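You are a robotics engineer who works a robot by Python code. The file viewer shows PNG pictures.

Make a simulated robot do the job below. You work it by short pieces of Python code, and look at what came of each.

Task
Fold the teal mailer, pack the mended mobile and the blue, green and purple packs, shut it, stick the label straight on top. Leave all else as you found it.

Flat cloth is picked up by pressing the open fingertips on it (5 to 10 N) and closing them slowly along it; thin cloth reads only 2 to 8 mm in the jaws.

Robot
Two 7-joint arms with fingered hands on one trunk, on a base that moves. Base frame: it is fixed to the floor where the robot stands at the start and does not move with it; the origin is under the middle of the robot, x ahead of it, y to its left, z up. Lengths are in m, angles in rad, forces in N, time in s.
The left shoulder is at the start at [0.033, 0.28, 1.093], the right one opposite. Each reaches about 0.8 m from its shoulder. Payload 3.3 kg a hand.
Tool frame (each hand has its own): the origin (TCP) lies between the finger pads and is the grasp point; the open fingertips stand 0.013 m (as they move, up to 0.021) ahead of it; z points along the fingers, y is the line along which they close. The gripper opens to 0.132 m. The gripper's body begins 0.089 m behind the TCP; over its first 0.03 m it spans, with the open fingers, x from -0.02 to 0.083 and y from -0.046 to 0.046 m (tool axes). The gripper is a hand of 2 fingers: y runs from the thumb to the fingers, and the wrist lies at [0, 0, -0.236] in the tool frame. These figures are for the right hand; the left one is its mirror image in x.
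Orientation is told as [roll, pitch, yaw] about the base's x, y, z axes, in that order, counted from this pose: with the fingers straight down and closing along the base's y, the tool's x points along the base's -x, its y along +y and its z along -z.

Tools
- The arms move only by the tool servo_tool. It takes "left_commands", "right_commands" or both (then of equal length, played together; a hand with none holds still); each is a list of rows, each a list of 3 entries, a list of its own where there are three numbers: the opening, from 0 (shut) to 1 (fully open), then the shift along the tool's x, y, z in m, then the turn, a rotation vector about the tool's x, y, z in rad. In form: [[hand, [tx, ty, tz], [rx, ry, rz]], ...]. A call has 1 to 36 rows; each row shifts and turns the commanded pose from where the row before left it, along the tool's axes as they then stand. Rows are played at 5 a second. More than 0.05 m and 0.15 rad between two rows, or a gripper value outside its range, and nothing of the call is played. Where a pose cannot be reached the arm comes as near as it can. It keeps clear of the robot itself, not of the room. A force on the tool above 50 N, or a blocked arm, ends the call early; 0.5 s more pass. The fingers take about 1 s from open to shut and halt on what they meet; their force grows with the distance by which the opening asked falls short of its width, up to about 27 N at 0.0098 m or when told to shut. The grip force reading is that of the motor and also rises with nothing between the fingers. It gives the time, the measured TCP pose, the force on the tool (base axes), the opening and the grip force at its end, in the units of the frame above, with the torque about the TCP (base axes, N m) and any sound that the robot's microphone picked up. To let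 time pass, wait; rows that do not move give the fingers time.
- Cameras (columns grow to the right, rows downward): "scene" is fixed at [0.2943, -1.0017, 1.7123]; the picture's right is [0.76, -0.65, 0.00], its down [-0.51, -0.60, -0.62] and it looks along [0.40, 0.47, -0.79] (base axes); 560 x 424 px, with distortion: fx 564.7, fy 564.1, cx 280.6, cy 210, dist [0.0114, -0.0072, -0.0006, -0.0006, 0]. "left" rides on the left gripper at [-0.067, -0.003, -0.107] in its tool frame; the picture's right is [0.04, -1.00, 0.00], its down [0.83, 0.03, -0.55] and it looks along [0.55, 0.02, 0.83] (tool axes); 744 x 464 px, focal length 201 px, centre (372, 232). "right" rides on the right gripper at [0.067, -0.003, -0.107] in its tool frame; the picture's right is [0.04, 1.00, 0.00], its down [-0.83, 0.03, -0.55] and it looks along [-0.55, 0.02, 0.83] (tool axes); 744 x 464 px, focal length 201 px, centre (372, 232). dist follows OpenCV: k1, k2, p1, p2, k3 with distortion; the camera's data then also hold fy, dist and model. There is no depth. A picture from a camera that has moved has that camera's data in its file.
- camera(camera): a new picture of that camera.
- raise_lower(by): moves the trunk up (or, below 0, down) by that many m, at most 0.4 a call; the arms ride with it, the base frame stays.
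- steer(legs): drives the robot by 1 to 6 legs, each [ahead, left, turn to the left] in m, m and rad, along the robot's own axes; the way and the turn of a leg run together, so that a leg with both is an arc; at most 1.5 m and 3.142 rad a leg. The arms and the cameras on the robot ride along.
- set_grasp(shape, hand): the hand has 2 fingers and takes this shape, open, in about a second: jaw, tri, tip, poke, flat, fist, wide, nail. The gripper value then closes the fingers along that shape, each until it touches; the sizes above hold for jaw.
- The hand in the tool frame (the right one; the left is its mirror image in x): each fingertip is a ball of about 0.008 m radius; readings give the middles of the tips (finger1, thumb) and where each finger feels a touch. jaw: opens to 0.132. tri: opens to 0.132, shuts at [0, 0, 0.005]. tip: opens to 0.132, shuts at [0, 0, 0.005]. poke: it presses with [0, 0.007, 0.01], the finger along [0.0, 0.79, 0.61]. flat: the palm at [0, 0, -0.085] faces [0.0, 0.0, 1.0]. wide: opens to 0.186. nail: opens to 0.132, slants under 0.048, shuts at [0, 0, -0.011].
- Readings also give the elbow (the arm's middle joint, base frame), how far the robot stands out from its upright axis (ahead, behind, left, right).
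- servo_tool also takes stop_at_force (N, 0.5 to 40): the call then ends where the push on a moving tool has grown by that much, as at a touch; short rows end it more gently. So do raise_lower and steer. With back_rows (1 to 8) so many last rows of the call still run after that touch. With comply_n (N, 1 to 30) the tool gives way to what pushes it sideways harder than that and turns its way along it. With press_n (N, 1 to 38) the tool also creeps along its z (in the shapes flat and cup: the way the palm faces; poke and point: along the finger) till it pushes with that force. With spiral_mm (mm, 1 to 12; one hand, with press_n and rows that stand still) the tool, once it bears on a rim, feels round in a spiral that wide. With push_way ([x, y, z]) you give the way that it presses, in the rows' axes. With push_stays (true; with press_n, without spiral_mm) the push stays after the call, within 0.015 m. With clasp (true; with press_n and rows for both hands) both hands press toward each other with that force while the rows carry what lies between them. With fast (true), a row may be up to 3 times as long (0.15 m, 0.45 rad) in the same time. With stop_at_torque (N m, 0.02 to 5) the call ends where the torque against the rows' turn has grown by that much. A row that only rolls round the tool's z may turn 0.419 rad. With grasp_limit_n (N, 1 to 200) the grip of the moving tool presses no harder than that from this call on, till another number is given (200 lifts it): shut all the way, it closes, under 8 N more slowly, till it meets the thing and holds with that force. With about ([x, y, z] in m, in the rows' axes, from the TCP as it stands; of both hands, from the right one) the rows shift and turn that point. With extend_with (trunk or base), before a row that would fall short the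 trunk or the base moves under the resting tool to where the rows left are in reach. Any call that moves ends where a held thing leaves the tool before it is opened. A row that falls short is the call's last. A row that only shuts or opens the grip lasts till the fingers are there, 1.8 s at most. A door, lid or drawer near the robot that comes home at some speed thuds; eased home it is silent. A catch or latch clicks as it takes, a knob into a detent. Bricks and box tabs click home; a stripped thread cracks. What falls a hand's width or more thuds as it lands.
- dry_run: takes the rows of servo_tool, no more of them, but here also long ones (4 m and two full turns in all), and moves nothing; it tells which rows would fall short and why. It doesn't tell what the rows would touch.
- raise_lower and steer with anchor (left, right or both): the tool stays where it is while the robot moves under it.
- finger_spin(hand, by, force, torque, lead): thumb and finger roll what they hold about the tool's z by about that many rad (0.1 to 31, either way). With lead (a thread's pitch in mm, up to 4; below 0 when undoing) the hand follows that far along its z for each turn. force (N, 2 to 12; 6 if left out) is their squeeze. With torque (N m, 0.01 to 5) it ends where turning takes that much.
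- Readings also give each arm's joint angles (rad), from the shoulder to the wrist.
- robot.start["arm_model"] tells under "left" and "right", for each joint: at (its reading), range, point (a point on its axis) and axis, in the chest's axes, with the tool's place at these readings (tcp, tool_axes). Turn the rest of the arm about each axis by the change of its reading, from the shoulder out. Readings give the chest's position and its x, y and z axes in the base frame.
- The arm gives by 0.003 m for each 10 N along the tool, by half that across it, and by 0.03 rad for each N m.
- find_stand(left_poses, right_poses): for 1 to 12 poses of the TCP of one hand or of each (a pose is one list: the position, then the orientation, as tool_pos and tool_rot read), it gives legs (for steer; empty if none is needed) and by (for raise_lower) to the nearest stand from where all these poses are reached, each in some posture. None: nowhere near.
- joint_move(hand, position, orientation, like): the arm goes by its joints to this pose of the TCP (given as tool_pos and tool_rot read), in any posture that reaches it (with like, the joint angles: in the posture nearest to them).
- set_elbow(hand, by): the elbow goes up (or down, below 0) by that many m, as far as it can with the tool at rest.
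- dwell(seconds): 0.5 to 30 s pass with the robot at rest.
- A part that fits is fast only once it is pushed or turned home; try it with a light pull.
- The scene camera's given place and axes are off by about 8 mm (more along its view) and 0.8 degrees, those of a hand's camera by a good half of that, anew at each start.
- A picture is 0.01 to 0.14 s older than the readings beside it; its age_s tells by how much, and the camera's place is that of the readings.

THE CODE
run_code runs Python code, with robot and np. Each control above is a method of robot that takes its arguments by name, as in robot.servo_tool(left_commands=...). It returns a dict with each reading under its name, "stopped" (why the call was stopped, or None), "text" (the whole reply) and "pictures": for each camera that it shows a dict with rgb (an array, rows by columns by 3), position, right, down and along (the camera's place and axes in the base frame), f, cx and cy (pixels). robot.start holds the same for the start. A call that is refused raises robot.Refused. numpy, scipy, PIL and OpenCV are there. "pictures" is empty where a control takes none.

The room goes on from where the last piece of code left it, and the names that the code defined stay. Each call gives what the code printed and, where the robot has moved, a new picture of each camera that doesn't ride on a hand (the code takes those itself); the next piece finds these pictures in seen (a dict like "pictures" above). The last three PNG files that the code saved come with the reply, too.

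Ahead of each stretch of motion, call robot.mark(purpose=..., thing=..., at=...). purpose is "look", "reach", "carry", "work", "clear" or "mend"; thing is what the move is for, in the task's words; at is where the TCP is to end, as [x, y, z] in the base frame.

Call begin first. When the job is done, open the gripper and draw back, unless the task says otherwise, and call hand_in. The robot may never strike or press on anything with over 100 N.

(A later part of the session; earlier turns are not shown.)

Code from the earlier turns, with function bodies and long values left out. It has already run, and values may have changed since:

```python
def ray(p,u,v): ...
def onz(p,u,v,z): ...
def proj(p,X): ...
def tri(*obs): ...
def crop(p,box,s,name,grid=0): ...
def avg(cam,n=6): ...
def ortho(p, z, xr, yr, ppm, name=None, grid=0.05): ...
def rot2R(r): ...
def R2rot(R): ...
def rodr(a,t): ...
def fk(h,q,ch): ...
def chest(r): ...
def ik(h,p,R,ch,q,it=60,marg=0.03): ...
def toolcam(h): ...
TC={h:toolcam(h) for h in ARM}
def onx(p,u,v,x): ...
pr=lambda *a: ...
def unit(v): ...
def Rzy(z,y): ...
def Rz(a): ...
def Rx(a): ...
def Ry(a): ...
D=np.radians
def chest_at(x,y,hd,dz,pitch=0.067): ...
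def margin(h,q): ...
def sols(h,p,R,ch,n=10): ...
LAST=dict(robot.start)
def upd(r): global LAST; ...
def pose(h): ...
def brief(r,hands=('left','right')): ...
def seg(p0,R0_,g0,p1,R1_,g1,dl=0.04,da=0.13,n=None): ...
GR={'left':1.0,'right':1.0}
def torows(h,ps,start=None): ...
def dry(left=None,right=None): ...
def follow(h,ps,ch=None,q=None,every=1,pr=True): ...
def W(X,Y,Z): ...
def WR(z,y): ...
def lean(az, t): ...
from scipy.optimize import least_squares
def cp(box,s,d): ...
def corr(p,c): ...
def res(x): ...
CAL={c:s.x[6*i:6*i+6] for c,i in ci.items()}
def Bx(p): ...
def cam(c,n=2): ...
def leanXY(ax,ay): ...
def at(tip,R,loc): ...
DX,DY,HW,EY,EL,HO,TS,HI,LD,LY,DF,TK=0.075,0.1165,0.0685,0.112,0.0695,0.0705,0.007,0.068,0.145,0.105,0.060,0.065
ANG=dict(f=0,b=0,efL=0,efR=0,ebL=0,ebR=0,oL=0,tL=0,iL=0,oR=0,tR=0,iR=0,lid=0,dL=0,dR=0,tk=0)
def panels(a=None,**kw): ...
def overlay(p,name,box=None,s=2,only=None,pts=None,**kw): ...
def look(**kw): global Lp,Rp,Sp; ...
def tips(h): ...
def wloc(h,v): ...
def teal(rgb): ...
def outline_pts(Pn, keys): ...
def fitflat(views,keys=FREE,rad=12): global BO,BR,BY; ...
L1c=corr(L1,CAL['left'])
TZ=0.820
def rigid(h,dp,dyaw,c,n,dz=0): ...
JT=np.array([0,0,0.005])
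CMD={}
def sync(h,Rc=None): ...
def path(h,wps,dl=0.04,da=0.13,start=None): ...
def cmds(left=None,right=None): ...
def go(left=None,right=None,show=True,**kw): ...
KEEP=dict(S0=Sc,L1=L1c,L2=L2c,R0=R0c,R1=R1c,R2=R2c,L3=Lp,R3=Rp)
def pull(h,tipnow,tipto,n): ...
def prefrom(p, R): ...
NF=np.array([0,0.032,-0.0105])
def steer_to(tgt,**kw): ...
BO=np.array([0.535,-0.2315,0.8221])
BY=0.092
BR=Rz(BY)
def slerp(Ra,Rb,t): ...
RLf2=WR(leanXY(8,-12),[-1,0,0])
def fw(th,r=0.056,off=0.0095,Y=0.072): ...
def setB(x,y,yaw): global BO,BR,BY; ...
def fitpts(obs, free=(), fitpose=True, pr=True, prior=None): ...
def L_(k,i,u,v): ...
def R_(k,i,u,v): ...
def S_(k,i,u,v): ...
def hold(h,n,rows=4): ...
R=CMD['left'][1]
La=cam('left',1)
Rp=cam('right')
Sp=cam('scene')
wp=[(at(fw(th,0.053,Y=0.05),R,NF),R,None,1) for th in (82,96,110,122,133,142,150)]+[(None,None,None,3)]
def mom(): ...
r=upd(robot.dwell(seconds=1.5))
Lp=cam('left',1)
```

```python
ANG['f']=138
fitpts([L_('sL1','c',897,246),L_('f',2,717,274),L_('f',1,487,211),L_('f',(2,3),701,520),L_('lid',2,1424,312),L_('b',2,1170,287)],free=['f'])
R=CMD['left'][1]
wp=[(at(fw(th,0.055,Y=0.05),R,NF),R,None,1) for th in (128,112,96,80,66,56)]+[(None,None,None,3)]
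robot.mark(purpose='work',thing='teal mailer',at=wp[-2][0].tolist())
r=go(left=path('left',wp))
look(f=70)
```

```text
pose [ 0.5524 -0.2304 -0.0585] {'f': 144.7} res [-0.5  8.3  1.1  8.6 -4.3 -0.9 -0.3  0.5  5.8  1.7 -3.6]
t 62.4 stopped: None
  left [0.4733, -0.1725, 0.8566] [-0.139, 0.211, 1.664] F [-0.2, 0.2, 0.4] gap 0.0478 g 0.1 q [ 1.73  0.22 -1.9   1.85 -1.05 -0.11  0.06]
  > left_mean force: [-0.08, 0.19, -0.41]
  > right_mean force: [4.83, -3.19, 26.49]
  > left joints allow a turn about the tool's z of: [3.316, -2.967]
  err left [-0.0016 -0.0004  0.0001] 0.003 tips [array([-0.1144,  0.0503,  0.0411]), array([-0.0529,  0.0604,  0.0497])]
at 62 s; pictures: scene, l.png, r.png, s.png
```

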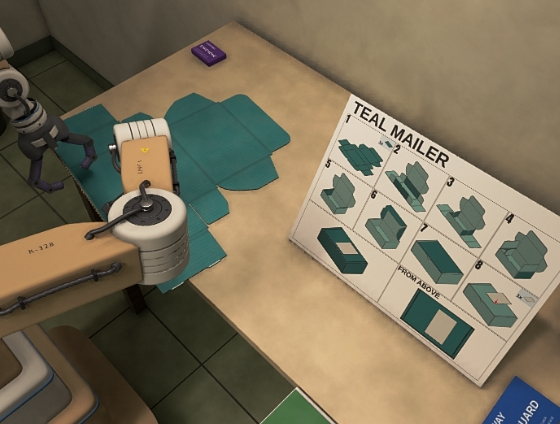

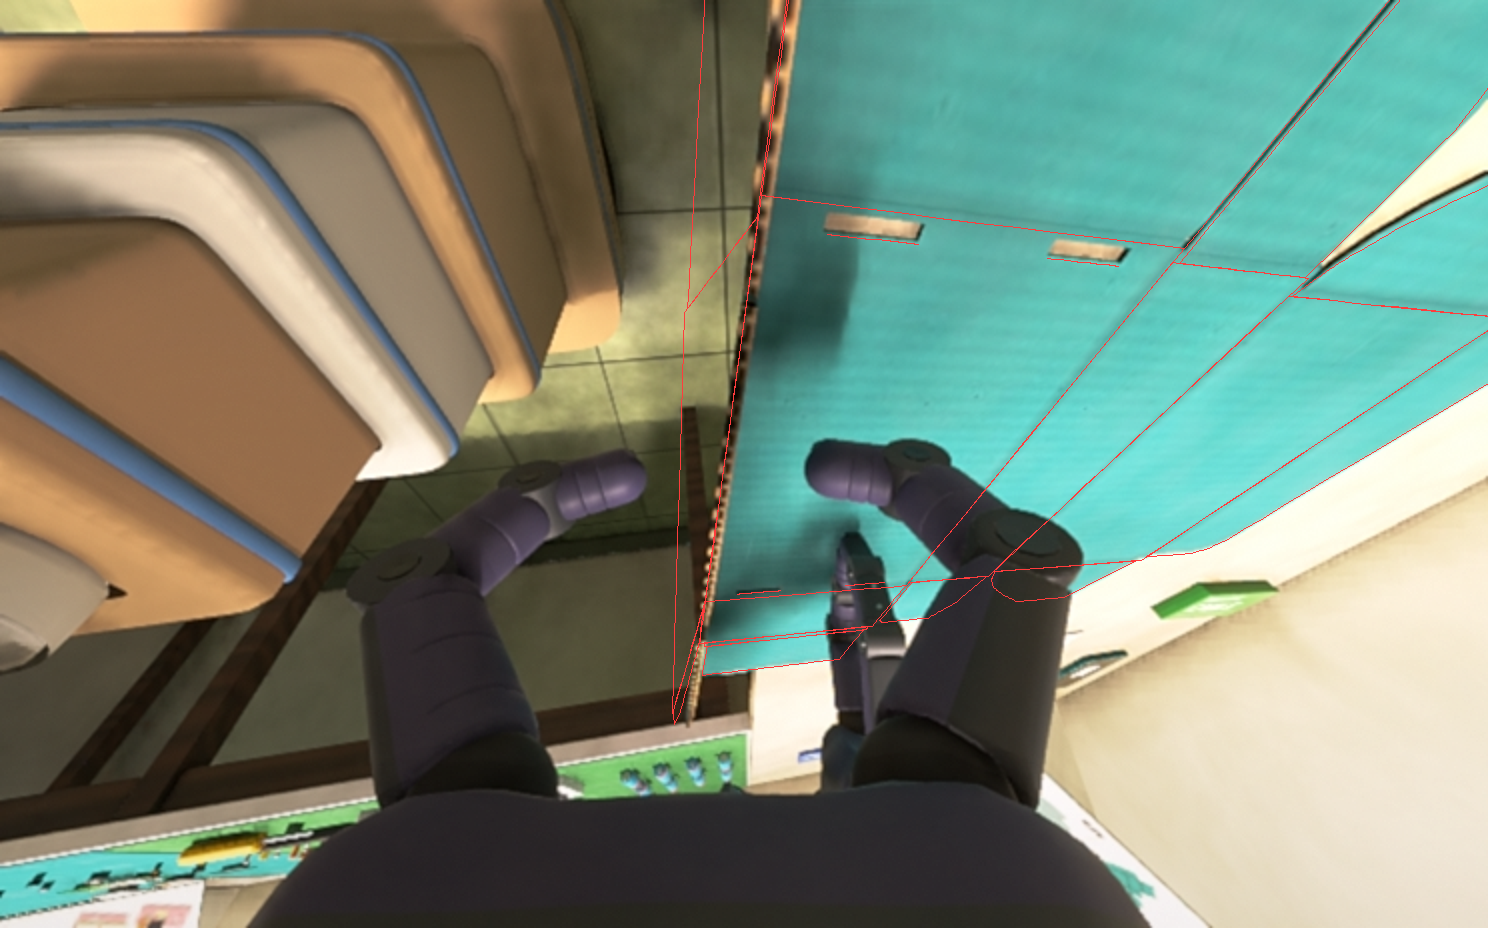

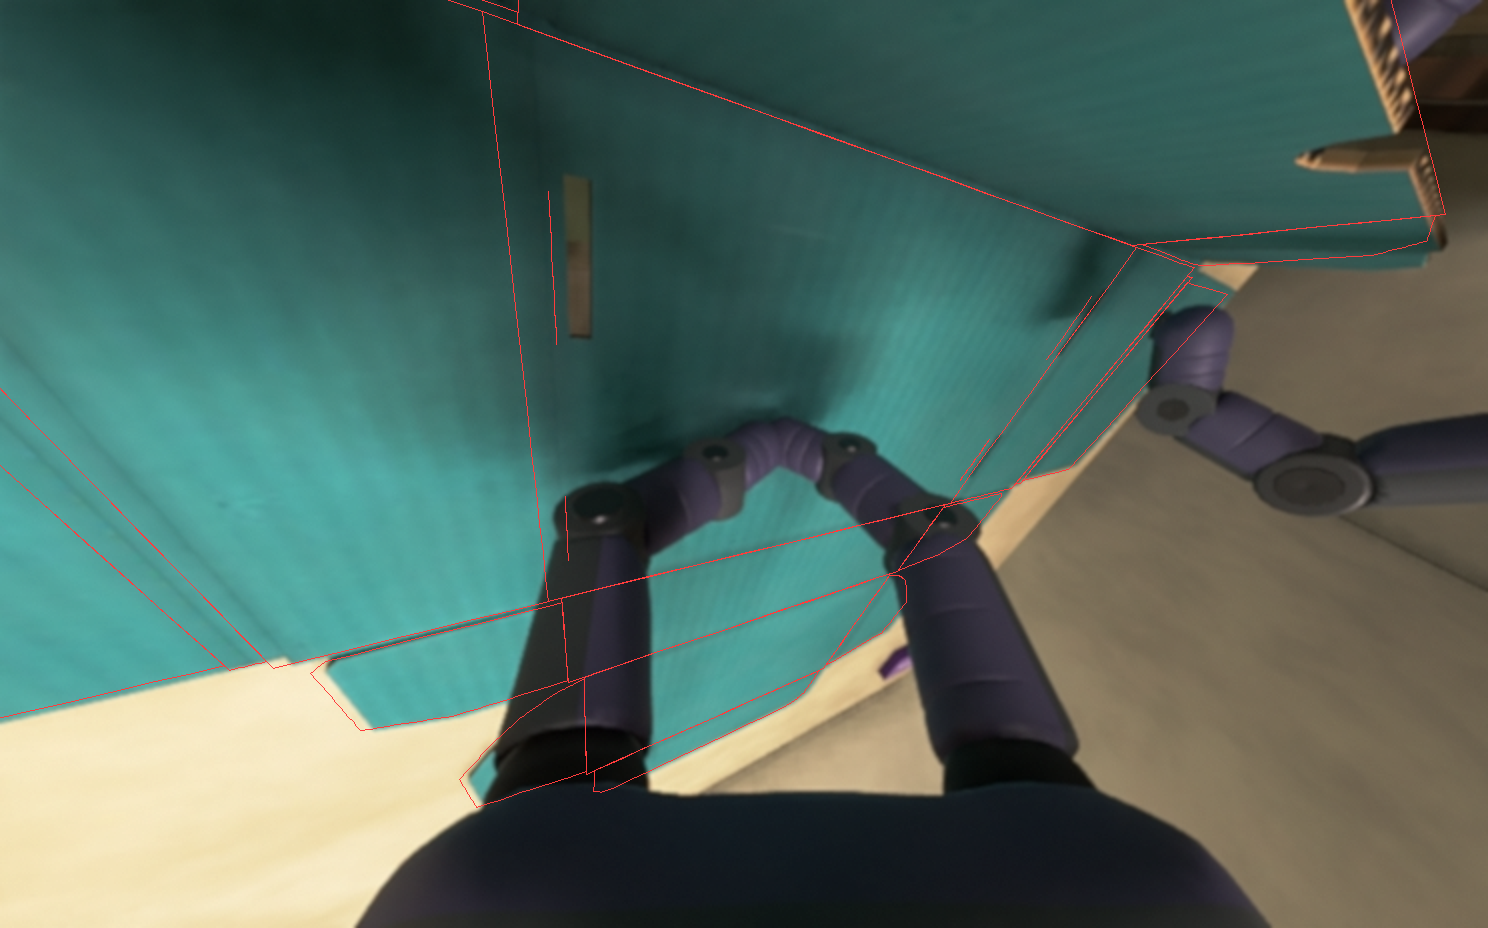

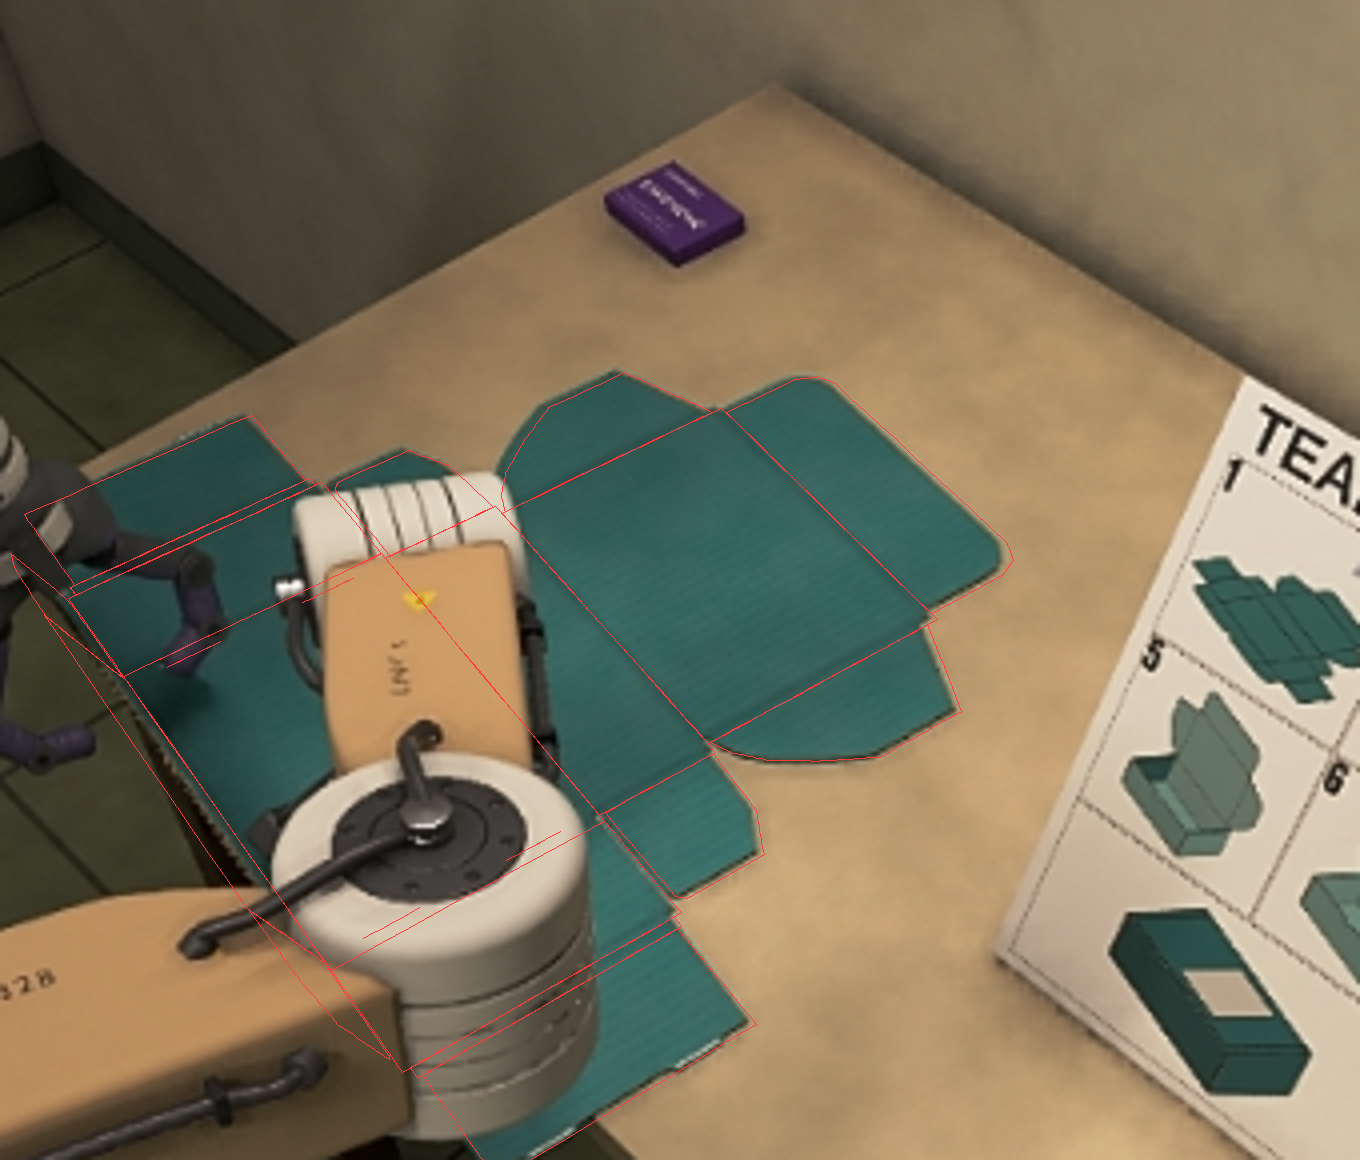

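```python
ANG['f']=78
fitpts([L_('sL-1','c',873,226),L_('sL1','c',1087,251),R_('sR-1','c',578,257),S_('iR',2,750,1022),S_('dR',5,957,708),S_('dL',5,617,370),S_('iL',2,247,415),S_('ebR',3,760,852),
        L_('f',(2,3),748,310),L_('f',(2,3),712,550),R_('f',(2,3),1360,20),R_('f',(2,3),1408,120)],free=['f'])
Rc_=corr(dict(TC['right']),CAL['right'])
for nm,u,v,x in [('j3',714,452,.009),('j2',598,512,.0115),('j3f',852,447,.009),('j2f',944,517,.0115)]: print(nm,onx(Rc_,u/2-.5,v/2-.5,x))
def fingerpts(gap,shape):
    y=gap/2+0.008 if gap>0 else 0.0055
    t=np.clip(gap/0.132,0,1); a=D(42)*(1-t)-D(11)*t; z=0.005
    if shape=='nail' and gap<0.05: a=D(72); z=-0.0105
    tip=np.array([y,z]); j3=tip+0.021*np.array([np.sin(a),-np.cos(a)]); B=np.array([0.031,-0.089])
    d=j3-B; L=min(np.linalg.norm(d),0.0839); u=d/np.linalg.norm(d); k=(0.048**2-0.036**2+L*L)/(2*L); hh=np.sqrt(max(0,0.048**2-k*k))
    j2=B+u*k+hh*np.array([u[1],-u[0]]); return B,j2,j3,tip
def handsph(h,g,shape='jaw'):
    s=1 if h=='right' else -1; S=[];N=[]
    B,j2,j3,tip=fingerpts(g*0.132,shape)
    for sg,nm in ((1,'F'),(-1,'T')):
        for a_,b_,r_,n,ln in ((B,j2,0.0125,5,'prox'),(j2,j3,0.0105,4,'mid'),(j3,tip,0.0085,3,'dist')):
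            for t in np.arange(n)/n:
                q=a_+(b_-a_)*t; S.append([0,sg*q[0],q[1],0.012 if (ln=='mid' and t==0) else r_]); N.append(nm+ln)
        S.append([0,sg*tip[0],tip[1],0.008]); N.append(nm+'tip')
    for y in (-0.025,0,0.025):
        for z in (-0.107,-0.125): S.append([0,y,z,0.022]); N.append('palm')
    for z,r_ in ((-0.15,0.034),(-0.18,0.037),(-0.21,0.04),(-0.236,0.048)): S.append([0,0,z,r_]); N.append('wrist')
    for x,z,r_ in ((0.068,-0.108,0.02),(0.06,-0.125,0.012),(0.048,-0.14,0.012),(0.036,-0.155,0.012)): S.append([s*x,0,z,r_]); N.append('cam')
    return np.array(S),N
print(fingerpts(0,'jaw'),fingerpts(0.132,'jaw'),fingerpts(0.04,'nail'))
def polydist(Q,V):
    n=unit(np.cross(V[1]-V[0],V[2]-V[0])+np.cross(V[2]-V[0],V[-1]-V[0])); hN=(Q-V[0])@n; ins=np.ones(len(Q),bool); de=np.full(len(Q),9.)
    for a_,b_ in zip(V,np.roll(V,-1,0)):
        e=b_-a_; ins&=(np.cross(e,Q-a_)@n>=0); t=np.clip((Q-a_)@e/(e@e),0,1); de=np.minimum(de,np.linalg.norm(Q-a_-t[:,None]*e,axis=1))
    return np.where(ins,np.abs(hN),de)
def worldsph(h,p,R,g,shape='jaw'):
    S,N=handsph(h,g,shape); return p+S[:,:3]@R.T,S[:,3],N
def ontable(Q,m=0): return (Q[:,0]>0.48-0.0785*Q[:,1]-m)&(Q[:,1]<0.0485+0.0785*(Q[:,0]-0.476)+m)
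CARD=np.array([[0.7157,-0.5377,0.822],[0.753,-0.957,0.822],[0.894,-0.944,1.089],[0.857,-0.5247,1.089]]); CARDS=np.array([[0.72,-0.5377,0.822],[0.857,-0.5247,1.089],[0.906,-0.519,0.822]])
def clear(h,p,R,g,shape='jaw',lim=0.006,other=None,**ang):
    Q,rad,N=worldsph(h,p,R,g,shape); Qb=(Q-BO)@BR; out=[]
    for k,V in panels(**ang).items():
        if len(V)<3: continue
        d=polydist(Qb,V)-rad-0.001; i=d.argmin()
        if d[i]<lim: out.append(f'{k}:{N[i]}{d[i]*1000:.0f}')
    ex=np.maximum(0,np.maximum(0.48-0.0785*Q[:,1]-Q[:,0],Q[:,1]-0.0485-0.0785*(Q[:,0]-0.476)))
    d=np.hypot(ex,np.maximum(0,Q[:,2]-TZ))-rad; i=d.argmin()
    if d[i]<lim: out.append(f'table:{N[i]}{d[i]*1000:.0f}')
    d=np.minimum(polydist(Q,CARD),polydist(Q,CARDS))-rad; i=d.argmin()
    if d[i]<0.03: out.append(f'card:{N[i]}{d[i]*1000:.0f}')
    if other is not None:
        Q2,r2,N2=other; d=np.linalg.norm(Q[:,None]-Q2[None],axis=2)-rad[:,None]-r2[None]; i,j=np.unravel_index(d.argmin(),d.shape)
        if d[i,j]<0.025: out.append(f'other:{N[i]}-{N2[j]}{d[i,j]*1000:.0f}')
    return ' '.join(out)
```

```text
pose [ 0.5495 -0.2262 -0.068 ] {'f': 79.6} res [-0.1 -1.9 -0.1 -0.3 -1.4  0.5 -1.9  0.8 -1.1  1.4  1.   0.6  0.3 -0.6 -1.8  0.9 -0.5 -0.6  3.6  4.4]
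j3 [ 0.009  -0.014  -0.0126]
j2 [ 0.0115 -0.0372 -0.0419]
j3f [ 0.009   0.0262 -0.0078]
j2f [ 0.0115  0.0387 -0.0409]
(array([ 0.031, -0.089]), array([ 0.038 , -0.0415]), array([ 0.0196, -0.0106]), array([0.0055, 0.005 ])) (array([ 0.031, -0.089]), array([ 0.0587, -0.0498]), array([ 0.07  , -0.0156]), array([0.074, 0.005])) (array([ 0.031, -0.089]), array([ 0.0602, -0.0509]), array([ 0.048, -0.017]), array([ 0.028 , -0.0105]))
at 62 s; pictures: none, as the robot has not moved
```

```python
def HS(h,pitch,yaw=0,roll=0):
    # hand from its own side; pitch down, yaw toward the back of the box, roll 0: camera toward robot, 90: camera up
    s=1 if h=='left' else -1; pt,yw,rl=D(pitch),D(yaw),D(roll)
    z=np.array([np.cos(pt)*np.sin(yw),-s*np.cos(pt)*np.cos(yw),-np.sin(pt)])
    up=np.array([np.sin(pt)*np.sin(yw),-s*np.sin(pt)*np.cos(yw),np.cos(pt)]); bk=np.array([np.cos(yw),s*np.sin(yw),0])
    return BR@Rzy(z,up*np.cos(rl)+bk*np.sin(rl))
def bw(th,r,Y,off=0.0095):
    t=D(th); return W(DX+r*np.cos(t)+off*np.sin(t),Y,r*np.sin(t)-off*np.cos(t))
def two(h,lo,up,X,yaw=0):
    # pose from the outer/lower and inner/upper ball centres (Y outward, Z)
    s=1 if h=='left' else -1; v=np.array(up)-np.array(lo); d=np.linalg.norm(v); pitch=np.degrees(np.arctan2(-v[0],v[1]))
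    R=HS(h,pitch,yaw*np.cos(D(pitch))); m=(np.array(up)+np.array(lo))/2
    return at(W(X,s*m[0],m[1]),R,JT),R,max(0,(d-0.016)/0.132)
B_now=(BO[0],BO[1],BY)
def keyposes():
    K=[]
    setB(*B_now); R=WR(leanXY(11,22),[-1,0,0]); K.append(('right','pinch',W(-0.084,-0.03,0.048),R))
    setB(0.553,-0.178,-0.04); R=WR(leanXY(11,22),[-1,0,0]); K.append(('right','lift',W(-0.07,-0.03,0.15),R))
    K.append(('right','hold',W(-0.03,-0.02,0.012),WR(leanXY(36,20),[0,1,0])))
    for nm,tp,R in (('in',W(0.15,0.098,0.013),HS('left',17,8,90)),('45',bw(45,0.06,0.1),HS('left',25,0,45)),('90',bw(90,0.055,0.1),HS('left',36,-5,0)),('140',bw(140,0.052,0.1),HS('left',40,-10,0)),('ear',W(-0.095,0.16,0.04),HS('left',40,0,0)),('ear2',W(-0.04,0.08,0.04),HS('left',45,0,0))):
        K.append(('left',nm,at(tp,R,JT),R))
    for nm,lo,up in (('f0',(0.273,-0.078),(0.25,-0.014)),('f1',(0.126,0.05),(0.085,0.11)),('f2',(0.126,0.026),(0.1,0.026))):
        p,R,g=two('left',lo,up,0); K.append(('left',nm,p,R))
    setB(*B_now); return K
K=keyposes()
def best(h,p,R,ch):
    bq=None
    for s in ([1.5,0.4,-1.6,1.5,-1,0,0],[1.0,0.6,-1.2,1.2,-0.8,0.5,0],[0.7,0.6,-0.7,1.2,-0.5,0.8,-0.5],[1.8,0.2,-2.1,1.6,-0.9,0,0.5]):
        q,e=ik(h,p,R,ch,s,40)
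        if e<1e-3 and (bq is None or margin(h,q)>margin(h,bq)): bq=q
    return bq
for x,y,hd,dz in [(0.15,-0.15,-0.3,0.1),(0.15,-0.15,-0.3,0.0),(0.18,-0.2,-0.2,0.0),(0.18,-0.2,-0.35,0.03),(0.17,-0.22,-0.45,0.05),(0.14,-0.10,-0.4,0.03)]:
    ch=chest_at(x,y,hd,dz,0.067-0.38*dz); o=[]
    for h,nm,p,R in K:
        q=best(h,p,R,ch); wv=ch[1].T@(p-0.236*R[:,2]-ch[0])
        o.append(f'{nm}:'+('--' if q is None else f'{margin(h,q):.2f}')+(f'({wv[0]:.2f},{wv[1]:.2f})' if h=='right' else ''))
    lg=Rz(-hd)[:2,:2]@(np.array([0.515,-0.008])-[x,y])
    print(x,y,hd,dz,'leg',lg.round(2),' '.join(o))
```

```text
0.15 -0.15 -0.3 0.1 leg [0.31 0.24] pinch:0.50(0.30,-0.10) lift:0.47(0.30,-0.05) hold:0.44(0.25,-0.03) in:0.17 45:0.89 90:0.74 140:0.68 ear:0.21 ear2:0.35 f0:0.88 f1:0.49 f2:0.25
0.15 -0.15 -0.3 0.0 leg [0.31 0.24] pinch:0.45(0.29,-0.10) lift:0.51(0.29,-0.05) hold:0.33(0.25,-0.03) in:0.21 45:0.80 90:0.81 140:0.69 ear:-- ear2:0.18 f0:0.95 f1:0.35 f2:0.12
0.18 -0.2 -0.2 0.0 leg [0.29 0.25] pinch:0.30(0.24,-0.08) lift:0.47(0.25,-0.04) hold:0.15(0.20,-0.02) in:0.16 45:0.73 90:0.78 140:0.69 ear:0.05 ear2:0.15 f0:0.87 f1:0.35 f2:0.14
0.18 -0.2 -0.35 0.03 leg [0.25 0.3 ] pinch:0.41(0.25,-0.05) lift:0.33(0.25,0.00) hold:0.10(0.21,0.02) in:0.77 45:0.90 90:0.66 140:0.55 ear:-- ear2:0.03 f0:0.84 f1:0.23 f2:0.18
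0.17 -0.22 -0.45 0.05 leg [0.22 0.34] pinch:0.29(0.26,0.00) lift:0.16(0.25,0.05) hold:0.08(0.20,0.06) in:0.63 45:0.92 90:0.68 140:0.54 ear:0.08 ear2:0.03 f0:0.73 f1:0.25 f2:0.12
0.14 -0.1 -0.4 0.03 leg [0.31 0.23] pinch:0.57(0.33,-0.11) lift:0.53(0.33,-0.06) hold:0.45(0.28,-0.05) in:0.48 45:0.96 90:0.79 140:0.66 ear:-- ear2:0.19 f0:0.90 f1:0.32 f2:0.14
at 62 s; pictures: none, as the robot has not moved
```

```python
SH={'left':'nail','right':'jaw'}
def chk(h,ps,other=None,angs=None,lim=0.004,**ang):
    for i,(p,R,g) in enumerate(ps):
        o=None
        if other is not None:
            h2='right' if h=='left' else 'left'; q=other[min(i,len(other)-1)]; o=worldsph(h2,*q,SH[h2])
        s=clear(h,p,R,g,SH[h],lim,o,**(angs[i] if angs else ang))
        if s: print('  ',h,i,s)
rx,ry,rh=LAST['robot x, y, heading']; tgt=np.array([0.15,-0.135,-0.32])
RRp=WR(leanXY(10,20),[-1,0,0])
pR=prefrom(W(-0.092,-0.045,0.105),RRp)
setB(0.553,-0.178,-0.04); RLin=HS('left',17,8,90); pLw=at(W(0.13,0.24,0.07),RLin,JT); pL=prefrom(pLw,RLin); setB(*B_now)
pl=path('left',[(CMD['left'][0]+[-0.002,0.005,0.03],None,None,1),(CMD['left'][0]+[0.0,0.03,0.065],None,None,1),(pL[0],pL[1],None)])
pr_=path('right',[(CMD['right'][0]+[0,-0.003,0.025],None,None,1),(CMD['right'][0]+[-0.005,-0.01,0.055],None,None,1),(pR[0],pR[1],0.3)])
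print(pL[0],pR[0]); chk('left',pl,pr_); chk('right',pr_); dry(left=pl,right=pr_); follow('left',pl,every=20); follow('right',pr_,every=20)
print('left bench leg',onz(L1c,360/2,343/2,0),'edge',onz(L1c,0,510/2,0.82),onz(L1c,300/2,690/2,0.82))
```

```text
[0.5287 0.1202 0.8936] [ 0.4371 -0.2726  0.9271]
DRY 24 left hand would fall short: row 20, 21, 22, 23, 24 (row 20: joint 3, 7 at its end (1 is at the shoulder); short by 0.012 m and 0.14 rad; another posture of the arm reaches the last pose; with extend_with the robot looks for a place from which the rows are in reach)
left fingertips at the last pose, as now bent (base frame): [[0.55, 0.144, 0.897], [0.495, 0.114, 0.896]]
right fingertips at the last pose, as now bent (base frame): [[0.431, -0.273, 0.921], [0.439, -0.272, 0.926]]
0 [ 1.79  0.24 -1.86  1.87 -1.09 -0.04  0.07] e 0.0 m 0.38 elb [0.39 0.08 1.24]
20 [ 1.53  1.13 -2.54  1.46  0.69  0.61 -2.97] e 0.0202 m 0.03 elb [0.22 0.28 1.16]
23 [ 1.3   1.01 -2.41  1.    1.03  0.92 -2.96] e 0.0001 m 0.05 elb [0.24 0.26 1.12]
0 [ 1.48  0.36 -1.67  1.51 -0.98 -0.02  1.09] e 0.0 m 0.48 elb [ 0.44 -0.6   1.15]
15 [ 1.81  0.32 -1.75  2.05 -1.02 -0.01 -0.04] e 0.0 m 0.45 elb [ 0.44 -0.58  1.25]
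left bench leg [0.223  0.8703 0.    ] edge [0.2606 0.662  0.82  ] [-0.1889  0.5623  0.82  ]
at 62 s; pictures: scene
```

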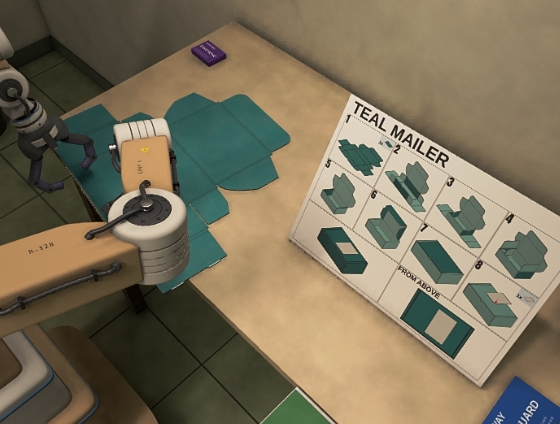

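```python
setB(0.553,-0.178,-0.04); RLin=HS('left',20,5,55); pLw=at(W(0.125,0.24,0.07),RLin,JT); pL=prefrom(pLw,RLin)
def backpose(th):
    I=lambda v: float(np.interp(th,[20,45,70,95,140],v))
    R=HS('left',I([20,25,32,38,42]),I([5,0,-5,-8,-10]),I([55,42,22,0,0]))
    return at(bw(th,I([0.06,0.058,0.056,0.054,0.054]),0.099,I([0.012,0.011,0.01,0.01,0.012])),R,JT),R,0
RRb=WR(leanXY(36,20),[0,1,0]); hp=at(W(-0.028,-0.015,0.010),RRb,JT)
ch=chest_at(*tgt,0.1,0.03); q=best('left',*backpose(20)[:2],ch)
print('holder',clear('right',hp,RRb,0))
for th in range(20,141,12):
    p,R,g=backpose(th); q,e=ik('left',p,R,ch,q)
    print(th,clear('left',p,R,0,other=worldsph('right',hp,RRb,0),b=th),'| R',clear('right',hp,RRb,0,b=th,lim=0.001),q.round(2),round(e,3))
setB(*B_now)
pl=path('left',[(CMD['left'][0]+[-0.002,0.005,0.03],None,None,1),(CMD['left'][0]+[0.0,0.03,0.065],None,None,1),(pL[0],pL[1],None)],da=0.145)
print(pL[0],pR[0]); chk('left',pl,pr_); chk('right',pr_); dry(left=pl,right=pr_); follow('left',pl,every=20)
```

```text
holder base:Ttip-0 f:Tprox1 table:Ttip3
20 b:Fdist-1 ebL:Tprox-13 lid:Fdist-4 dL:Fmid-10 table:Tmid-5 | R base:Ttip-0 f:Tprox1 [ 0.84  0.81 -1.17  1.1  -0.55  0.73  1.58] 0.0
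32 b:Fdist-1 ebL:Tmid-13 lid:Fdist-4 dL:Fmid-11 | R base:Ttip-0 f:Tprox1 [ 0.91  0.84 -1.23  1.16 -0.58  0.71  1.5 ] 0.0
44 b:Tdist-1 ebL:Tmid-11 lid:Fdist-3 dL:Fmid-10 | R base:Ttip-0 f:Tprox1 [ 0.99  0.87 -1.29  1.21 -0.61  0.69  1.41] 0.0
56 b:Tdist-1 ebL:Tmid-12 lid:Fmid-4 dL:Fmid-12 | R base:Ttip-0 f:Tprox1 [ 1.07  0.9  -1.36  1.28 -0.65  0.66  1.28] 0.0
68 b:Tdist-1 ebL:Tprox-12 lid:Fmid-3 dL:Fprox-13 | R base:Ttip-0 f:Tprox1 [ 1.15  0.91 -1.43  1.35 -0.68  0.62  1.14] 0.0
80 b:Tdist0 ebL:Tprox-5 lid:Fmid-1 dL:palm-8 | R base:Ttip-0 f:Tprox1 [ 1.21  0.93 -1.48  1.42 -0.7   0.58  0.99] 0.0
92 b:Ftip1 ebL:Tdist2 lid:Fmid1 dL:Fmid1 | R base:Ttip-0 f:Tprox1 [ 1.27  0.95 -1.53  1.49 -0.72  0.54  0.83] 0.0
104 b:Ttip1 ebL:Tdist2 lid:Fdist4 | R base:Ttip-0 f:Tprox1 [ 1.28  0.96 -1.54  1.56 -0.73  0.5   0.81] 0.0
116 b:Ttip1 ebL:Tdist1 | R base:Ttip-0 f:Tprox1 [ 1.28  0.98 -1.54  1.61 -0.74  0.46  0.82] 0.0
128 b:Ttip0 ebL:Tdist1 | R base:Ttip-0 f:Tprox1 [ 1.28  0.99 -1.54  1.66 -0.74  0.42  0.83] 0.0
140 b:Ttip0 ebL:Tdist1 | R base:Ttip-0 f:Tprox1 lid:wrist-7 tk:wrist-30 [ 1.27  0.99 -1.55  1.69 -0.74  0.39  0.84] 0.0
[0.5242 0.1185 0.8938] [ 0.4371 -0.2726  0.9271]
DRY 23 every row is in reach
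left fingertips at the last pose, as now bent (base frame): [[0.544, 0.133, 0.914], [0.493, 0.122, 0.88]]
right fingertips at the last pose, as now bent (base frame): [[0.431, -0.273, 0.921], [0.439, -0.272, 0.926]]
0 [ 1.79  0.24 -1.86  1.87 -1.09 -0.04  0.07] e 0.0 m 0.38 elb [0.39 0.08 1.24]
20 [ 1.09  0.99 -1.27  0.96 -1.06  1.02  1.02] e 0.0002 m 0.4 elb [0.25 0.26 1.11]
22 [ 0.88  1.03 -0.97  0.99 -1.07  0.93  1.25] e 0.0 m 0.4 elb [0.22 0.26 1.09]
at 62 s; pictures: scene
```

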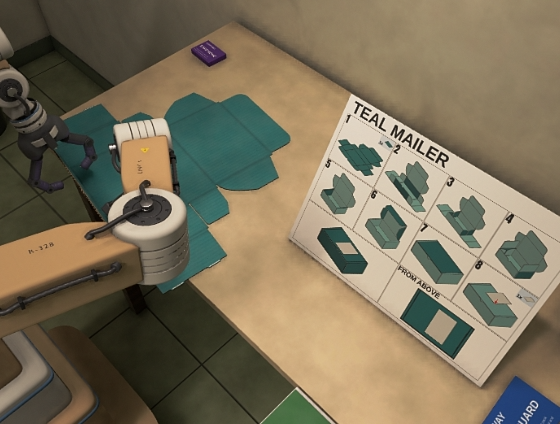

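```python
robot.mark(purpose='reach',thing='teal mailer',at=W(-0.092,-0.045,0.105).tolist())
r=go(left=pl,right=pr_)
r=upd(robot.set_grasp(shape='jaw',hand='left')); SH['left']='jaw'; GR['left']=1.0
r=steer_to(tgt)
look()
```

```text
t 68.2 stopped: None
  left [0.5235, 0.1183, 0.8929] [1.009, -0.879, -2.238] F [0.0, 0.3, -0.3] gap 0.0482 g 0.0 q [ 0.84  1.05 -0.93  1.02 -1.04  0.92  1.26]
  right [0.4358, -0.2717, 0.927] [-0.167, -0.351, 1.905] F [-0.4, -0.3, 0.5] gap 0.0384 g 0.0 q [ 1.81  0.32 -1.75  2.07 -1.02 -0.03 -0.03]
  > left joints allow a turn about the tool's z of: [5.76, -2.094]
  > right joints allow a turn about the tool's z of: [3.142, -2.967]
  err left [-0.0007 -0.0002 -0.0009] 0.005 tips [array([-0.03  ,  0.3582,  0.0918]), array([-0.0803,  0.3436,  0.0569])]
  err right [-0.0013  0.0009 -0.0001] 0.004 tips [array([-0.1362, -0.0597,  0.0947]), array([-0.0838, -0.0423,  0.1052])]
t 71.1 stopped: None
  left [0.6837, 0.0653, 0.8926] [1.01, -0.878, -2.634] F [-0.5, -0.9, -0.3] gap 0.1319 g 0.1 q [ 0.84  1.05 -0.93  1.03 -1.04  0.92  1.26]
  right [0.4525, -0.2624, 0.9259] [-0.166, -0.35, 1.51] F [-0.4, 0.1, -0.9] gap 0.0384 g 0.0 q [ 1.81  0.32 -1.75  2.07 -1.02 -0.03 -0.03]
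[0.1473, -0.1298, -0.308] [0.1578, -0.1308, 1.1917]
at 71 s; pictures: scene, l.png, r.png, s.png
```

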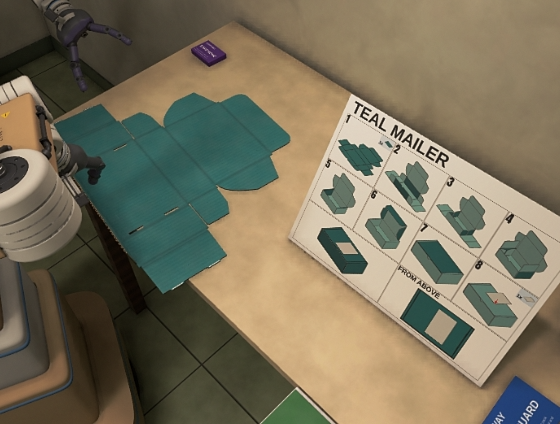

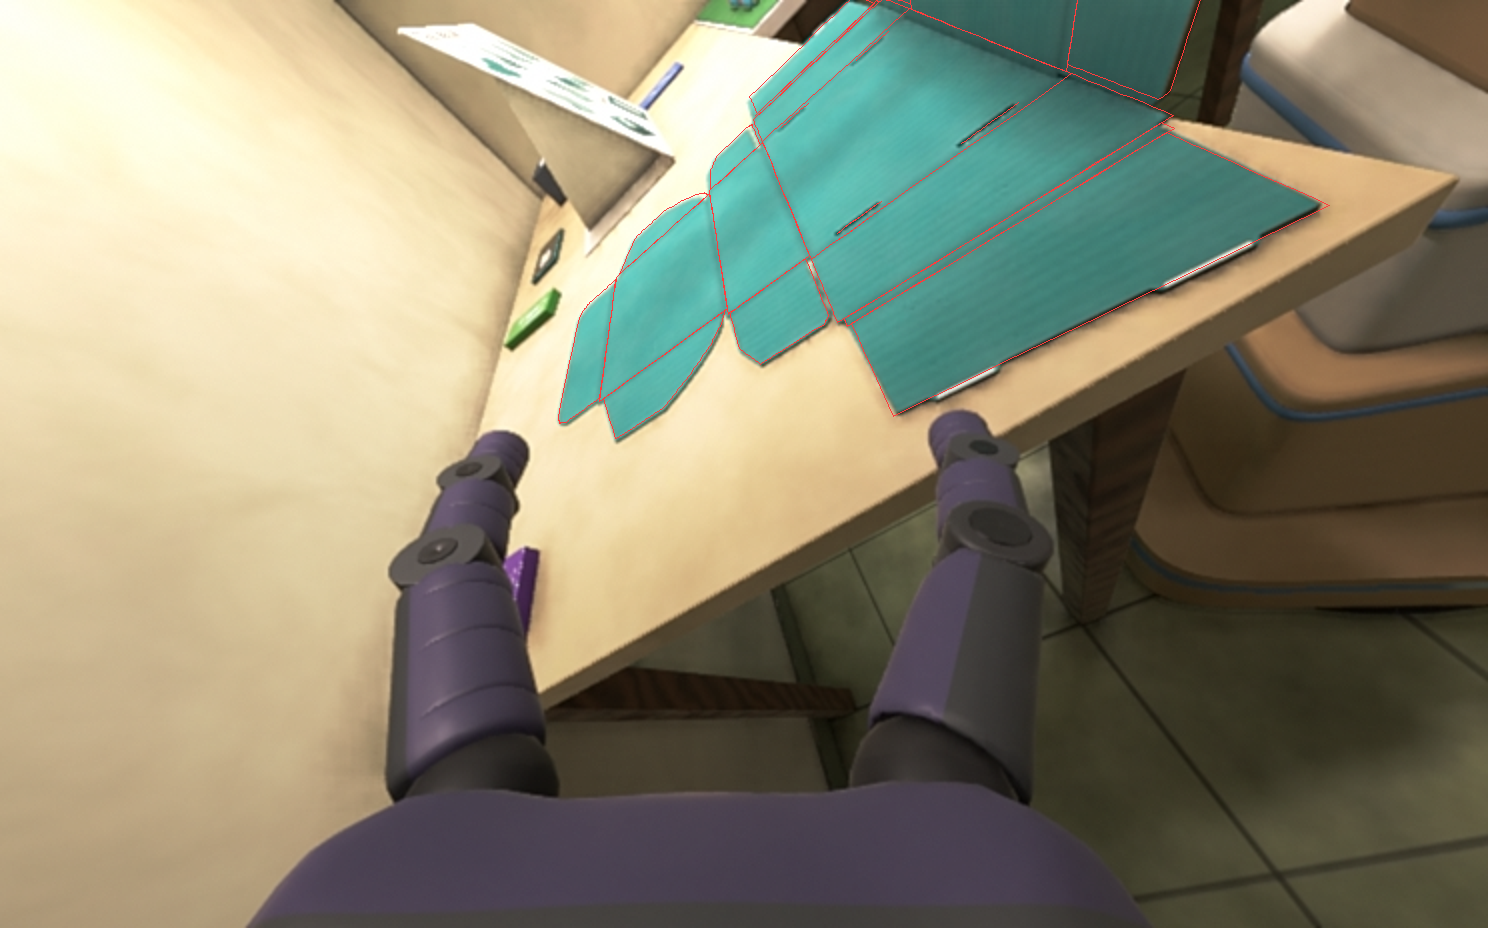

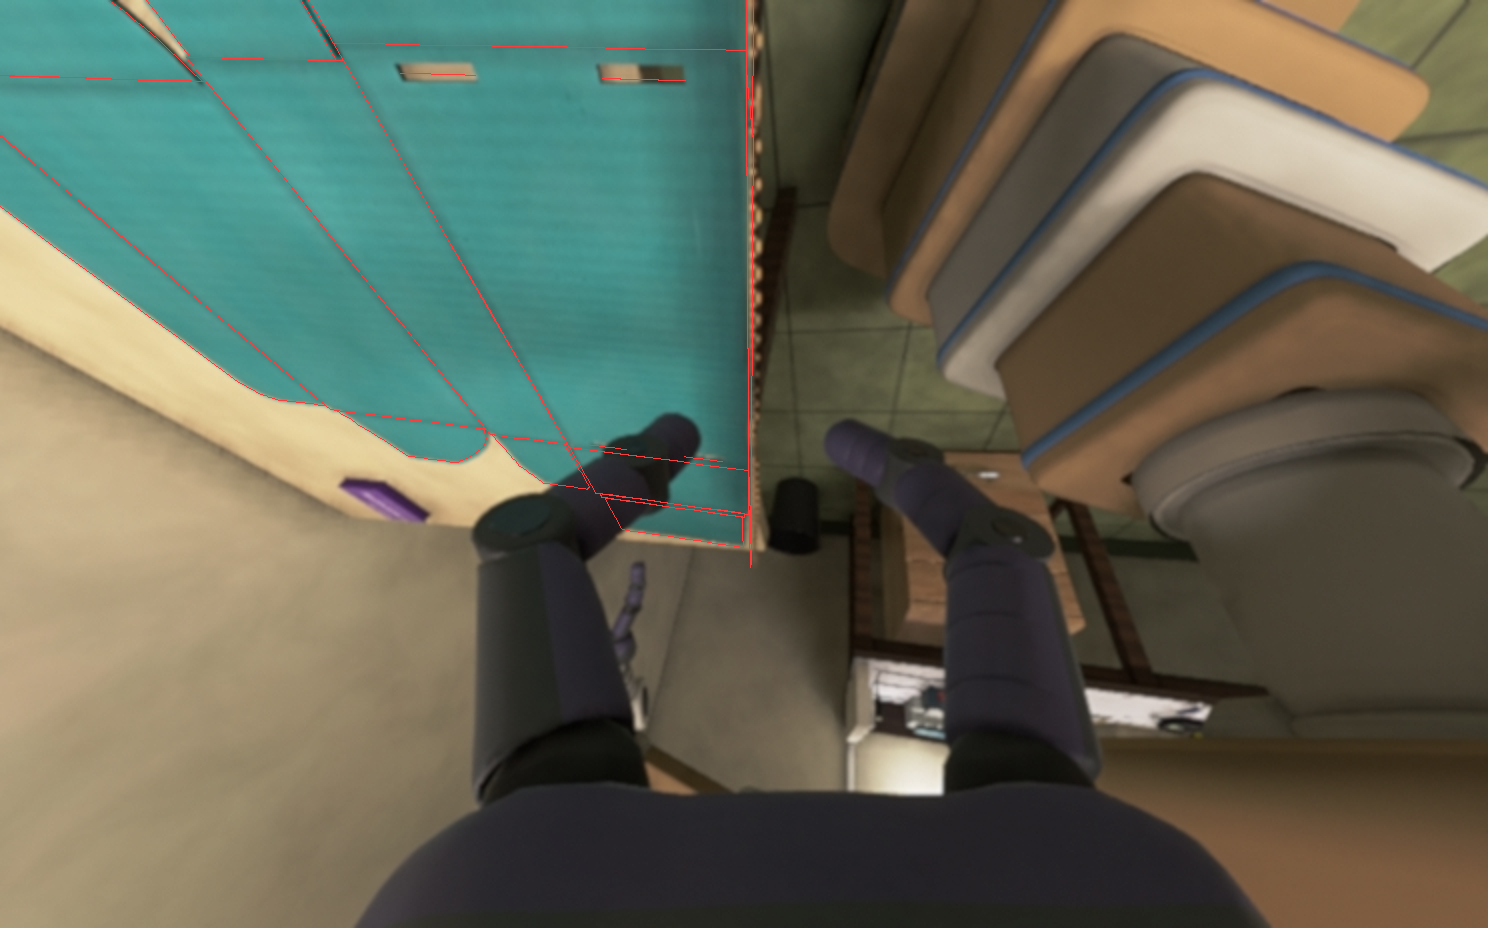

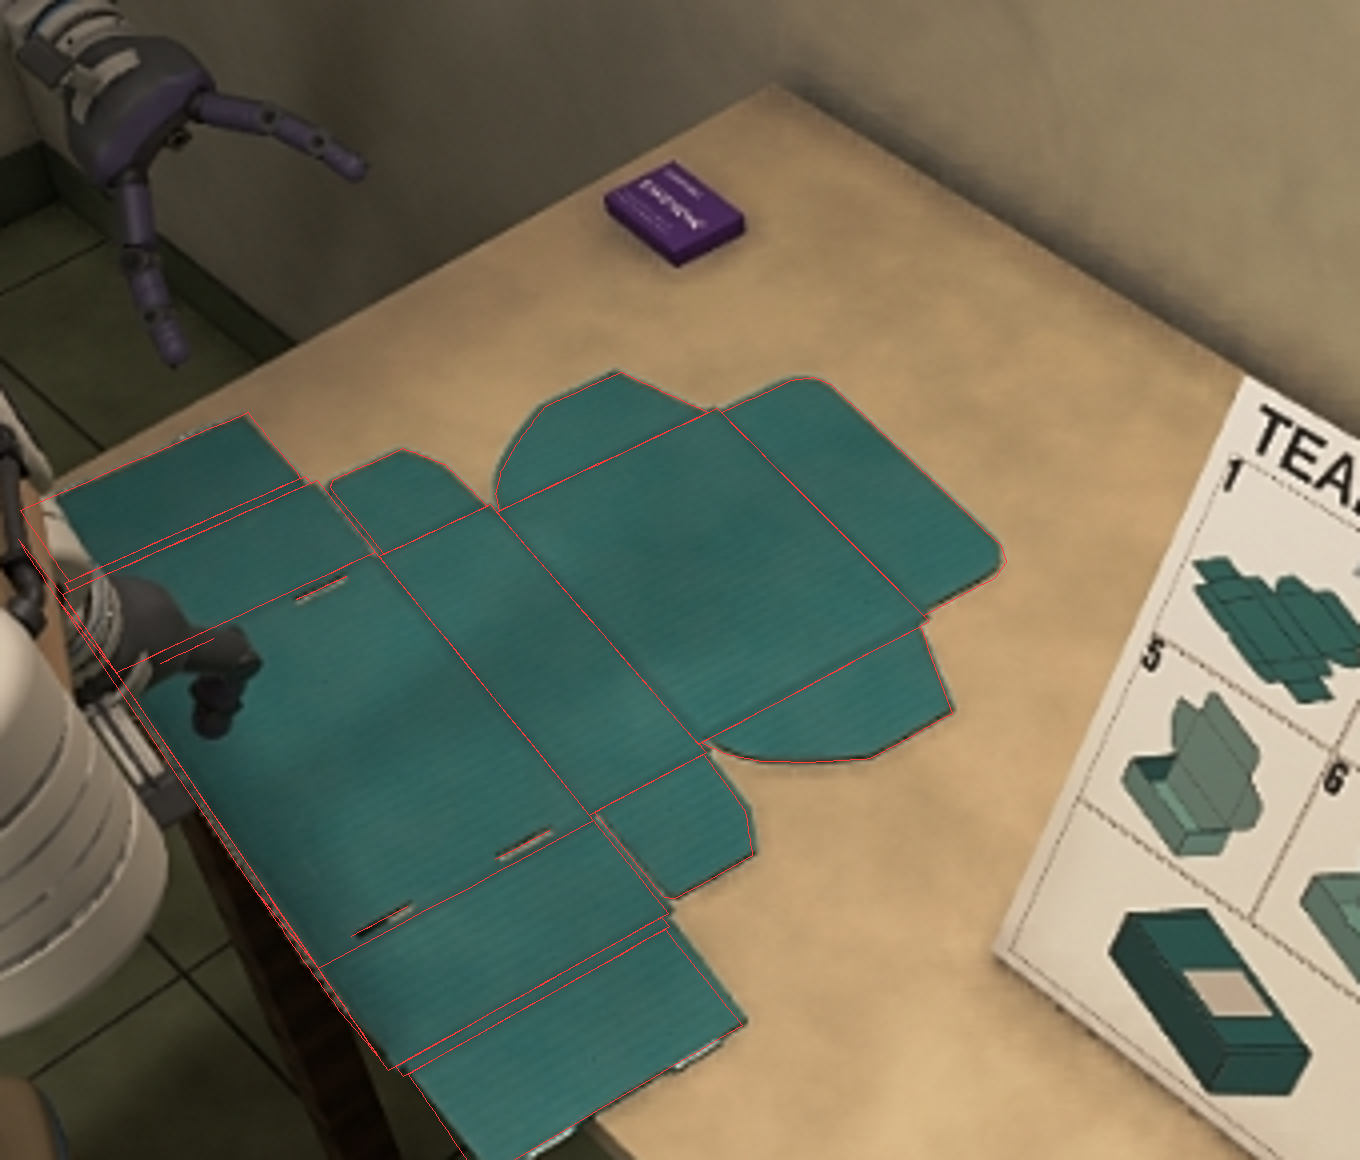

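```python
KEEP['L4']=Lp; KEEP['R4']=Rp
RRp=WR(leanXY(11,20),[-1,0,0])
pp=at(W(-0.0838,-0.03,0.044),RRp,JT)
robot.mark(purpose='reach',thing='teal mailer',at=pp.tolist())
pr_=path('right',[(pp-0.035*RRp[:,2],RRp,0.28,2),(pp,RRp,0.2,2),(None,None,0,1),(None,None,0,3)])
pl=path('left',[(CMD['left'][0]+[0,0.005,0],None,0.0,4)])
r=go(left=pl,right=pr_)
print(r['right_fingertips'],r['left_fingertips'])
```

```text
t 74.7 stopped: None
  left [0.6817, 0.0711, 0.8923] [1.01, -0.878, -2.634] F [1.1, -0.6, -0.2] gap 0.0245 g 0.0 q [ 0.85  1.06 -0.95  1.01 -1.05  0.94  1.25]
  right [0.4618, -0.251, 0.8702] [-0.178, -0.352, 1.507] F [0.5, 0.2, 0.5] gap 0.0002 g 27.2 q [ 1.67  0.26 -1.82  1.96 -0.96 -0.16 -0.12]
  > left_mean force: [0.03, -0.14, 0.07]
  > right_mean force: [0.15, 0.11, 0.31]
  > right_touch: [[0.0005, 0.0021, 0.004], [0.001, -0.0012, 0.0046]]
  > left joints allow a turn about the tool's z of: [6.109, -2.094]
  > right joints allow a turn about the tool's z of: [3.142, -3.142]
  err left [-0.0005  0.0006 -0.0008] 0.0 tips [array([0.1271, 0.2992, 0.0791]), array([0.0926, 0.3038, 0.0556])]
  err right [-0.0011  0.001  -0.0005] 0.006 tips [array([-0.091 , -0.029 ,  0.0434]), array([-0.0799, -0.0299,  0.046 ])]
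[[0.0, 0.0059, 0.004], [0.0, -0.0055, 0.0033]] [[-0.0008, 0.0183, 0.0047], [0.0004, -0.0236, 0.0044]]
at 75 s; pictures: scene
```

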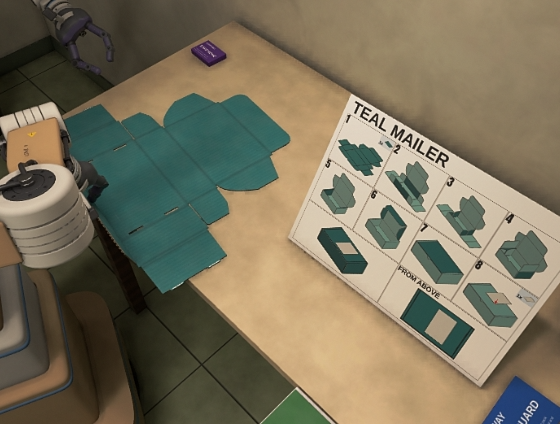

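```python
grel=(BR.T@(CMD['right'][0]-BO),BR.T@CMD['right'][1])
setB(0.556,-0.178,-0.05)
p_down=BO+BR@grel[0]; R_down=BR@grel[1]
R_up=BR@Rx(D(7))@Ry(D(-4))@grel[1]; p_up=p_down+BR@[0.012,0,0.11]
p0=CMD['right'][0]
pr_=path('right',[(p0+[0.001,0.004,0.025],None,None,1),(p_up,R_up,None,6)])
robot.mark(purpose='work',thing='teal mailer',at=p_up.tolist())
r=dry(right=pr_)
r=go(right=pr_+[pr_[-1]]*2); print(r['left_finger_gap'])
look()
```

```text
DRY 7 every row is in reach
right fingertips at the last pose, as now bent (base frame): [[0.477, -0.203, 0.976], [0.488, -0.205, 0.98]]
t 77.0 stopped: None
  right [0.4806, -0.2065, 0.9811] [-0.258, -0.473, 1.548] F [-0.6, -0.3, -0.6] gap 0.0002 g 27.0 q [ 1.84  0.25 -1.64  2.   -0.98 -0.03  0.01]
  > left_mean force: [0.06, 0.01, -0.02]
  > right_mean force: [-0.35, 0.0, -0.39]
  > right_touch: [[-0.0009, 0.0022, 0.0038], [-0.0006, -0.001, 0.0046]]
  > right joints allow a turn about the tool's z of: [2.967, -3.142]
  err right [-0.0012 -0.0005  0.0004] 0.003 tips [array([-0.0786, -0.0299,  0.1542]), array([-0.0677, -0.0313,  0.1574])]
0.0
at 77 s; pictures: scene, l.png, r.png, s.png
```

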